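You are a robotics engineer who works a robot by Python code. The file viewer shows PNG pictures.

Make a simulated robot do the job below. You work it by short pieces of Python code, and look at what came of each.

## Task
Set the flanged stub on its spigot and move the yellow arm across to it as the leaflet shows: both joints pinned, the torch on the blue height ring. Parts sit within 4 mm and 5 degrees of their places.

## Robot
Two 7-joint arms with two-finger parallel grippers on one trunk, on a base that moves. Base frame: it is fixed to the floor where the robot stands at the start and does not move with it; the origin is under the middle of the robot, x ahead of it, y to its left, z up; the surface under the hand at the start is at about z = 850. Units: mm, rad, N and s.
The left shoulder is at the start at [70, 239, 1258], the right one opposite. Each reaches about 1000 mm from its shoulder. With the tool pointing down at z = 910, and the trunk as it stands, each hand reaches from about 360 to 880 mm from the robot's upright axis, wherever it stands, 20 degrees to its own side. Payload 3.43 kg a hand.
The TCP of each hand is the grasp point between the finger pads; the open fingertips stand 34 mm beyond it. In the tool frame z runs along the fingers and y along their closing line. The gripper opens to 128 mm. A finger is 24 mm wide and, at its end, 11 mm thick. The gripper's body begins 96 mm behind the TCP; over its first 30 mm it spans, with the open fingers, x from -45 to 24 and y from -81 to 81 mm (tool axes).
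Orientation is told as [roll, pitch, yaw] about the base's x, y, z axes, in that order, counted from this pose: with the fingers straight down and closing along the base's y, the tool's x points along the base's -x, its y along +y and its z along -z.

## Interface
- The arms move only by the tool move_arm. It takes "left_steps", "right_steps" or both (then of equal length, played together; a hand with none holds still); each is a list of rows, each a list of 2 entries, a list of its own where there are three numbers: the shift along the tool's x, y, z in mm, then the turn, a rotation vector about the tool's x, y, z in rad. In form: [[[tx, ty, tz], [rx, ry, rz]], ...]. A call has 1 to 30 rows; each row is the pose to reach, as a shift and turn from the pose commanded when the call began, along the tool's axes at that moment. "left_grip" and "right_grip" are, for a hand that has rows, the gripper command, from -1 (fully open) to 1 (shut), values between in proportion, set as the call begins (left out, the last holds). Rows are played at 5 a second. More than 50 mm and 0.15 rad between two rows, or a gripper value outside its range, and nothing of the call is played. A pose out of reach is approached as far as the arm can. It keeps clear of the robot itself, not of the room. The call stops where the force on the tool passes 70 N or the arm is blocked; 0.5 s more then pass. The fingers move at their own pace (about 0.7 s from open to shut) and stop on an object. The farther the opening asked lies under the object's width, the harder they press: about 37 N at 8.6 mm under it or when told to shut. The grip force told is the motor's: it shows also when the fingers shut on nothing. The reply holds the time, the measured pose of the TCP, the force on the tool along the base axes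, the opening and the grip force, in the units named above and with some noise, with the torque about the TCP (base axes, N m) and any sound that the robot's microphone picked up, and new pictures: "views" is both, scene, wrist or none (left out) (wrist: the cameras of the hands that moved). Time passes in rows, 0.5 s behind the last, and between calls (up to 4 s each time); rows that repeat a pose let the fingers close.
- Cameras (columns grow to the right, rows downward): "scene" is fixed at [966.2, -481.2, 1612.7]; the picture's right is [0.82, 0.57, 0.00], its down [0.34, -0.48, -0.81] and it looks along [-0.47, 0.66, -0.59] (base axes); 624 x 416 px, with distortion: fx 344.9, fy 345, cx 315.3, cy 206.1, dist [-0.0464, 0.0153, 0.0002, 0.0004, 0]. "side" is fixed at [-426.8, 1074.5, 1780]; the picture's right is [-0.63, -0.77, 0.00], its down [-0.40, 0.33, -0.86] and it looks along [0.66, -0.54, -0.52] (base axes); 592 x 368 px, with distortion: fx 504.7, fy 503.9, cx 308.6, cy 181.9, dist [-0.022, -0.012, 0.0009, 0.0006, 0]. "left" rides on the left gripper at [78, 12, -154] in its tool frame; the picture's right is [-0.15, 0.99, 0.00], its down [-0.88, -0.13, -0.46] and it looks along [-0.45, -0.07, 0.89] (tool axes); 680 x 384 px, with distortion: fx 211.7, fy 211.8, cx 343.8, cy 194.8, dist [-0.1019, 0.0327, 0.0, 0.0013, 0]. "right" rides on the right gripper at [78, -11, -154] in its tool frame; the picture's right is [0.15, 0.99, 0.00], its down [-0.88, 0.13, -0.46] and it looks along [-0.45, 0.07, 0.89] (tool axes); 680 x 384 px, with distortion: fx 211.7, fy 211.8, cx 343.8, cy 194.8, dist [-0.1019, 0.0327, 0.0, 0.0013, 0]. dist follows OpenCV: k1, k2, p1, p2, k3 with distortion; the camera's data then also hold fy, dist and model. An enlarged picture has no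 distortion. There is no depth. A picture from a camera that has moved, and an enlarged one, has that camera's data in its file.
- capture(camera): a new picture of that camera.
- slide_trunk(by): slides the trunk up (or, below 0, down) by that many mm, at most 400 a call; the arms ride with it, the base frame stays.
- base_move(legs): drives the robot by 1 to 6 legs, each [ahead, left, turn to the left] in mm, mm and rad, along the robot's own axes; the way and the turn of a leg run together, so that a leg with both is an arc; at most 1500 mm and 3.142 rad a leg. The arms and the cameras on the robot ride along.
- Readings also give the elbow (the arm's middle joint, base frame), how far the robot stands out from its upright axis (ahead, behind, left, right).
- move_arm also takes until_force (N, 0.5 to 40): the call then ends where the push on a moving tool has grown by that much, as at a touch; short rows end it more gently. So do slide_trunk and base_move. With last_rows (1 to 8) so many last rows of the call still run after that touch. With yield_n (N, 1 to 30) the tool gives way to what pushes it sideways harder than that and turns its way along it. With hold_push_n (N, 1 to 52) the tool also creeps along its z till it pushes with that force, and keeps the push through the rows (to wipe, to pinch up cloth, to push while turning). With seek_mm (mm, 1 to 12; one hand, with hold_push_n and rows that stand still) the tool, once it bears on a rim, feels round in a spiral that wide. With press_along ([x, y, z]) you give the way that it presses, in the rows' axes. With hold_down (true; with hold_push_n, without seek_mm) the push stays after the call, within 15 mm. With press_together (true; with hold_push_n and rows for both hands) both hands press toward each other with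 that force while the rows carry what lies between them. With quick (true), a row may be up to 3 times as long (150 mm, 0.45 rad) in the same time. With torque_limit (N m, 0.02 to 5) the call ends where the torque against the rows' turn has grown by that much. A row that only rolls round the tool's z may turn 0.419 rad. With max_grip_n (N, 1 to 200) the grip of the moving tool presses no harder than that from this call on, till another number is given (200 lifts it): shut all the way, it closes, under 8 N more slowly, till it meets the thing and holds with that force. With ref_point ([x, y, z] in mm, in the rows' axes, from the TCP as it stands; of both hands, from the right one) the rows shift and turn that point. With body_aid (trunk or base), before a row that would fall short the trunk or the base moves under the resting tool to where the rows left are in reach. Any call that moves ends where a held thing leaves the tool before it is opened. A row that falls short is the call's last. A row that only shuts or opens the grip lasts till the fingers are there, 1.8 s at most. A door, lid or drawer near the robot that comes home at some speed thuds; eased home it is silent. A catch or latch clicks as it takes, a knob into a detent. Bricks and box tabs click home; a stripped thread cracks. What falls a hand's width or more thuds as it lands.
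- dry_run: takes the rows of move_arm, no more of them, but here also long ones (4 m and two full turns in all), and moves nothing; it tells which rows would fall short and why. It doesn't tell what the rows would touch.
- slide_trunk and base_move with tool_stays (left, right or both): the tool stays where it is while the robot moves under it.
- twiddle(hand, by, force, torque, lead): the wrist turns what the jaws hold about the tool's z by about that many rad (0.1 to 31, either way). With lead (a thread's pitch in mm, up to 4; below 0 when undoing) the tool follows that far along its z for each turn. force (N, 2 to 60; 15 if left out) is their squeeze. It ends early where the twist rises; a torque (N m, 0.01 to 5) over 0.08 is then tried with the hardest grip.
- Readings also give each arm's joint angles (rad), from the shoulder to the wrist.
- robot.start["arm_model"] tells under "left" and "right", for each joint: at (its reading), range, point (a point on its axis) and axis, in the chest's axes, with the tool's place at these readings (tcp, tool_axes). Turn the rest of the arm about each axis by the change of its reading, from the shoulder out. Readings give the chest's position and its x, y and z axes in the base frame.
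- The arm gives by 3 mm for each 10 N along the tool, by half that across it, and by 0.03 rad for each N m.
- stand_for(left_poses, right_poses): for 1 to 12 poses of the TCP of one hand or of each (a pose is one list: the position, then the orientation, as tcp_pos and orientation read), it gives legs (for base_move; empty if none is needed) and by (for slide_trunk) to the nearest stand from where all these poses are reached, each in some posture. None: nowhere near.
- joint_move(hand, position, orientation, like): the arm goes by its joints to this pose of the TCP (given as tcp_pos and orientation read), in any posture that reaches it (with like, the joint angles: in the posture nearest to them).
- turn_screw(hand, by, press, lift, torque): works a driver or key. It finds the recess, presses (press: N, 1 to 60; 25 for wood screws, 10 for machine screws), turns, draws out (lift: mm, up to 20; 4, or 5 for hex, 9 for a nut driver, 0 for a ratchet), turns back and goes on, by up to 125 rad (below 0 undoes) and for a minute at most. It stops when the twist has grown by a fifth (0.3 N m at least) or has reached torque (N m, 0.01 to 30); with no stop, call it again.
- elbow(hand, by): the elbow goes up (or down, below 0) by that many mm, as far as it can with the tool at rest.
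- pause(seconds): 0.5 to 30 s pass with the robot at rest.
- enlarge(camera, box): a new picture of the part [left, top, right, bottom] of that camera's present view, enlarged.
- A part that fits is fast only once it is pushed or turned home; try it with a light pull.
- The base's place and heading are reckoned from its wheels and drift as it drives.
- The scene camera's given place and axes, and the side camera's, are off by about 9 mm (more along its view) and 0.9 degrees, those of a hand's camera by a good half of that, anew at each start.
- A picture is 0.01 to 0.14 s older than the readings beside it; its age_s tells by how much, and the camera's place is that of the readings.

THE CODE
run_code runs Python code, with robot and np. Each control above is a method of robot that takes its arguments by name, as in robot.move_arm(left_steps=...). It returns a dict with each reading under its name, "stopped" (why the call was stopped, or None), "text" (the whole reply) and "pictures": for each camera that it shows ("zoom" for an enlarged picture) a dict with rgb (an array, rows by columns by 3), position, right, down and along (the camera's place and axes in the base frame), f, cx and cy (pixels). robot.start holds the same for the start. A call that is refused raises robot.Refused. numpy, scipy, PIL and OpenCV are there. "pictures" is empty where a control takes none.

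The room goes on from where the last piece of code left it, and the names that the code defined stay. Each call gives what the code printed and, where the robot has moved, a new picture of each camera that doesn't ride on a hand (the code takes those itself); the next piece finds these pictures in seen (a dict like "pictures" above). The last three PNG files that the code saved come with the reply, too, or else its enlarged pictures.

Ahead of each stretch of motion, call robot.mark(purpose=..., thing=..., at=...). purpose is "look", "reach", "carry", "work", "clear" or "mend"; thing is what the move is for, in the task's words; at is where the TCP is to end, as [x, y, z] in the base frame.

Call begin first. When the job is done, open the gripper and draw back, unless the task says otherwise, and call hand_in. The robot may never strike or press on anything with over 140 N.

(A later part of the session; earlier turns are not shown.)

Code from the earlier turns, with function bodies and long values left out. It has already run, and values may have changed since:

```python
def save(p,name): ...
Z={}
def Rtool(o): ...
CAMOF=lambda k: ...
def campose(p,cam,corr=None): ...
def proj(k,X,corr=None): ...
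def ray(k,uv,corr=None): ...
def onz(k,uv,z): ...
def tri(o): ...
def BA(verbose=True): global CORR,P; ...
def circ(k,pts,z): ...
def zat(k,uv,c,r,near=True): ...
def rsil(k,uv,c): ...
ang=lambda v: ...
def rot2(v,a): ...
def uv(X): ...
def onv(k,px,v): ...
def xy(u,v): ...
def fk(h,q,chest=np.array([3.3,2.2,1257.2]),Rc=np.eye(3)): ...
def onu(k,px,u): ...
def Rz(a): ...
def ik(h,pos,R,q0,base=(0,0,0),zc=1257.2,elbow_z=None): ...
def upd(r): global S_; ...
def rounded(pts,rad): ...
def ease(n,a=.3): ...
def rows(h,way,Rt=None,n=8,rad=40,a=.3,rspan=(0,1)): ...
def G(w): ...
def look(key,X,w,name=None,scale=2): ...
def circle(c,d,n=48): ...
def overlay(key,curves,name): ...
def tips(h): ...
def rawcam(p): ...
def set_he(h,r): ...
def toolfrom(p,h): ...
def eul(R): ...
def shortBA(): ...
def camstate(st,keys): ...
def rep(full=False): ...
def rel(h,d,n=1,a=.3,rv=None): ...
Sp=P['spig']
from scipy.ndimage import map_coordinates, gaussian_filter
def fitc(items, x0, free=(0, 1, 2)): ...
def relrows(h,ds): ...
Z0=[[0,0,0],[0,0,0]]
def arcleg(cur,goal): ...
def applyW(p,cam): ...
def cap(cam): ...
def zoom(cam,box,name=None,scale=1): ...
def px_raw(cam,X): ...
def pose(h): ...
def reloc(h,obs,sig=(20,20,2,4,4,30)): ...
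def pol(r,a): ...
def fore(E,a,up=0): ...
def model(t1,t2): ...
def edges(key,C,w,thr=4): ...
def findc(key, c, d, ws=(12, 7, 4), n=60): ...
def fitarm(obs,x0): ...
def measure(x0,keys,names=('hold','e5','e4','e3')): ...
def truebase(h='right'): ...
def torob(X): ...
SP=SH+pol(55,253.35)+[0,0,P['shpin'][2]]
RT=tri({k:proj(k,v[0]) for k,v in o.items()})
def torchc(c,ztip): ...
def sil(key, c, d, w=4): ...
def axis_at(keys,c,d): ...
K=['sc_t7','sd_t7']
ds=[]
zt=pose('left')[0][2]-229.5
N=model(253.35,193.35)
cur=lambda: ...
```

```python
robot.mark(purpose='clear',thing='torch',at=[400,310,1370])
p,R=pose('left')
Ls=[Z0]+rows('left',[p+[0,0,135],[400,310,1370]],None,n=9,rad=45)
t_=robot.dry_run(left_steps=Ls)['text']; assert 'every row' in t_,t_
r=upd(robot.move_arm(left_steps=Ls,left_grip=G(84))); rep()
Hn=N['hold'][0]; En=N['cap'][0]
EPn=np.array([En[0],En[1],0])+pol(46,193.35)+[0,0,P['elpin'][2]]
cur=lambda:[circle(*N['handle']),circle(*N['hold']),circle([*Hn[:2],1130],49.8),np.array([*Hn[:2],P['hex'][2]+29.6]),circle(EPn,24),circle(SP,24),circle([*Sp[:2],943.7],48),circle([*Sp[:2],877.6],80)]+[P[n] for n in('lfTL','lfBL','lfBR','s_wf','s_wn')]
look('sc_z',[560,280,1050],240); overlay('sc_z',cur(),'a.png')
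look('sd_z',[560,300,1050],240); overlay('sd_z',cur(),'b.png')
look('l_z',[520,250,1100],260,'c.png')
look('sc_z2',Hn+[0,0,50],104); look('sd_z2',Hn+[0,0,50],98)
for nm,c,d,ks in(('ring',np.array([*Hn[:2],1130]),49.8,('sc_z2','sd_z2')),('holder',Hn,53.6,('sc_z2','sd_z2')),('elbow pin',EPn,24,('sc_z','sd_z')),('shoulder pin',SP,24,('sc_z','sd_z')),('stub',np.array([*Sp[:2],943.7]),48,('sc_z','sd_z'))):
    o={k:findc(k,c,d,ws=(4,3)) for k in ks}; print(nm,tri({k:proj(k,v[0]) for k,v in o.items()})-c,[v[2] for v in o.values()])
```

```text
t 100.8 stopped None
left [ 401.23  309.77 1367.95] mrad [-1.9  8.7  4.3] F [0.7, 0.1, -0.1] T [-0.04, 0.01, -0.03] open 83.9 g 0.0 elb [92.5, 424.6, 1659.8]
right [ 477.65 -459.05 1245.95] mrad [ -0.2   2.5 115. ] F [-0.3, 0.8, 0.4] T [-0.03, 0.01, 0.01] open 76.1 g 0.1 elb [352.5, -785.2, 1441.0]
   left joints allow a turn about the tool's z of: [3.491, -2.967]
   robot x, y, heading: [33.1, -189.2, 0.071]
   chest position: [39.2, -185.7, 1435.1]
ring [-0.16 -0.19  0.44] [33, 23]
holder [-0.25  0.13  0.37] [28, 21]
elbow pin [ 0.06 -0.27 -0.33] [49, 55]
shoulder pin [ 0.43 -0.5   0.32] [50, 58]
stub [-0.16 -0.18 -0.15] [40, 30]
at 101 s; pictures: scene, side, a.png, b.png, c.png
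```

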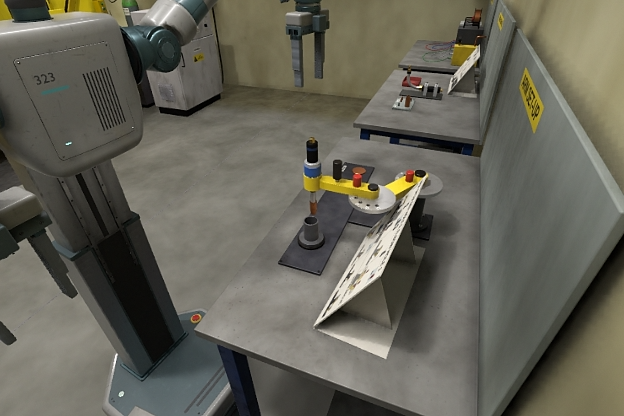

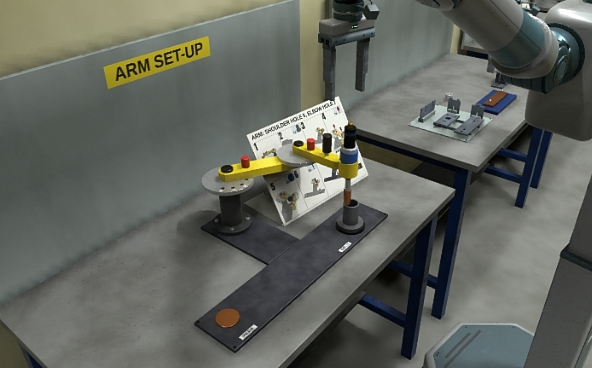

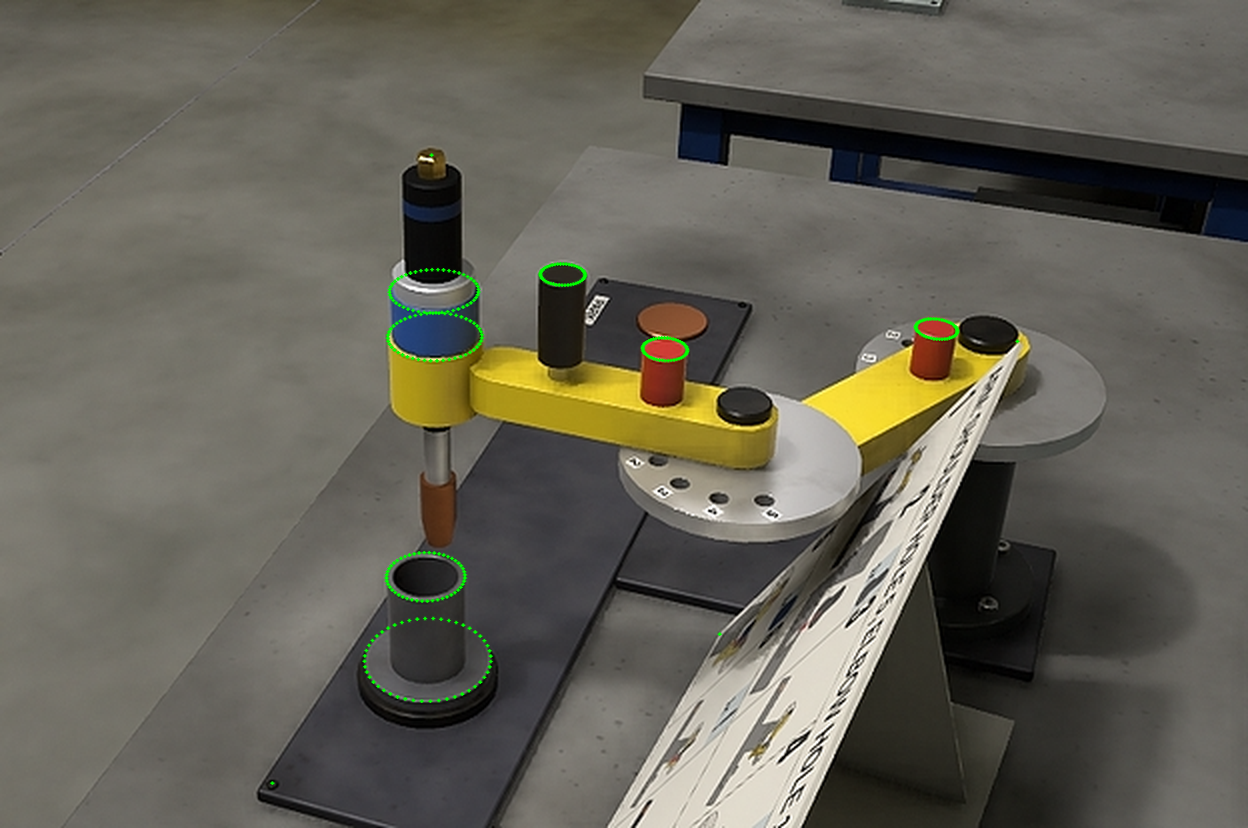

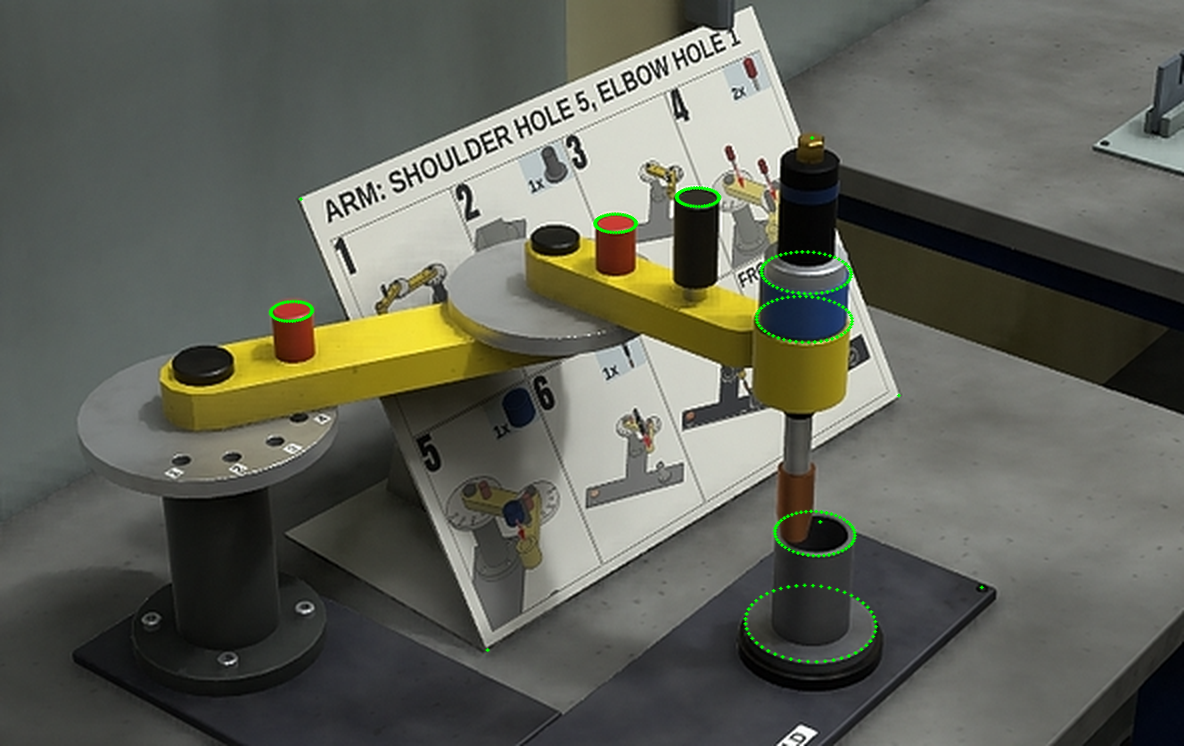

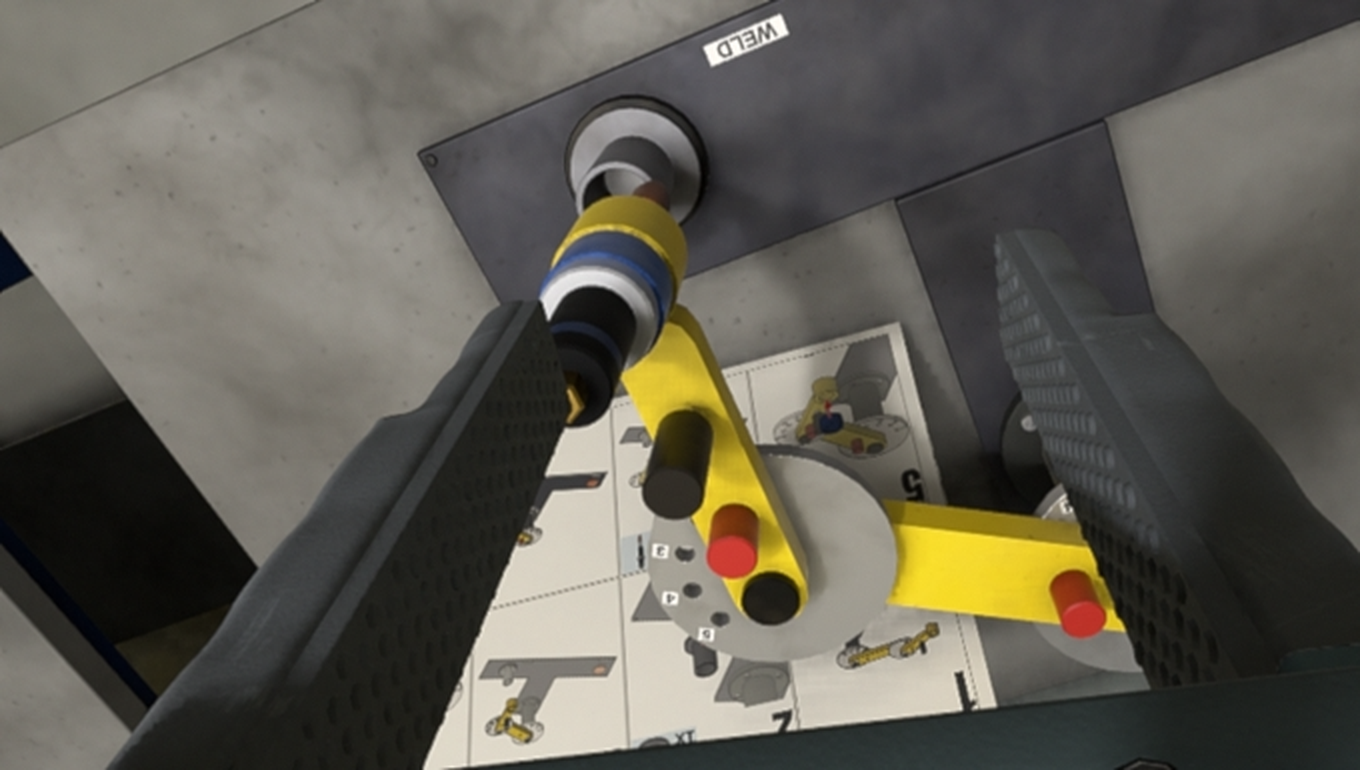

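Request:
hand_in()

```text
Handed in.
```

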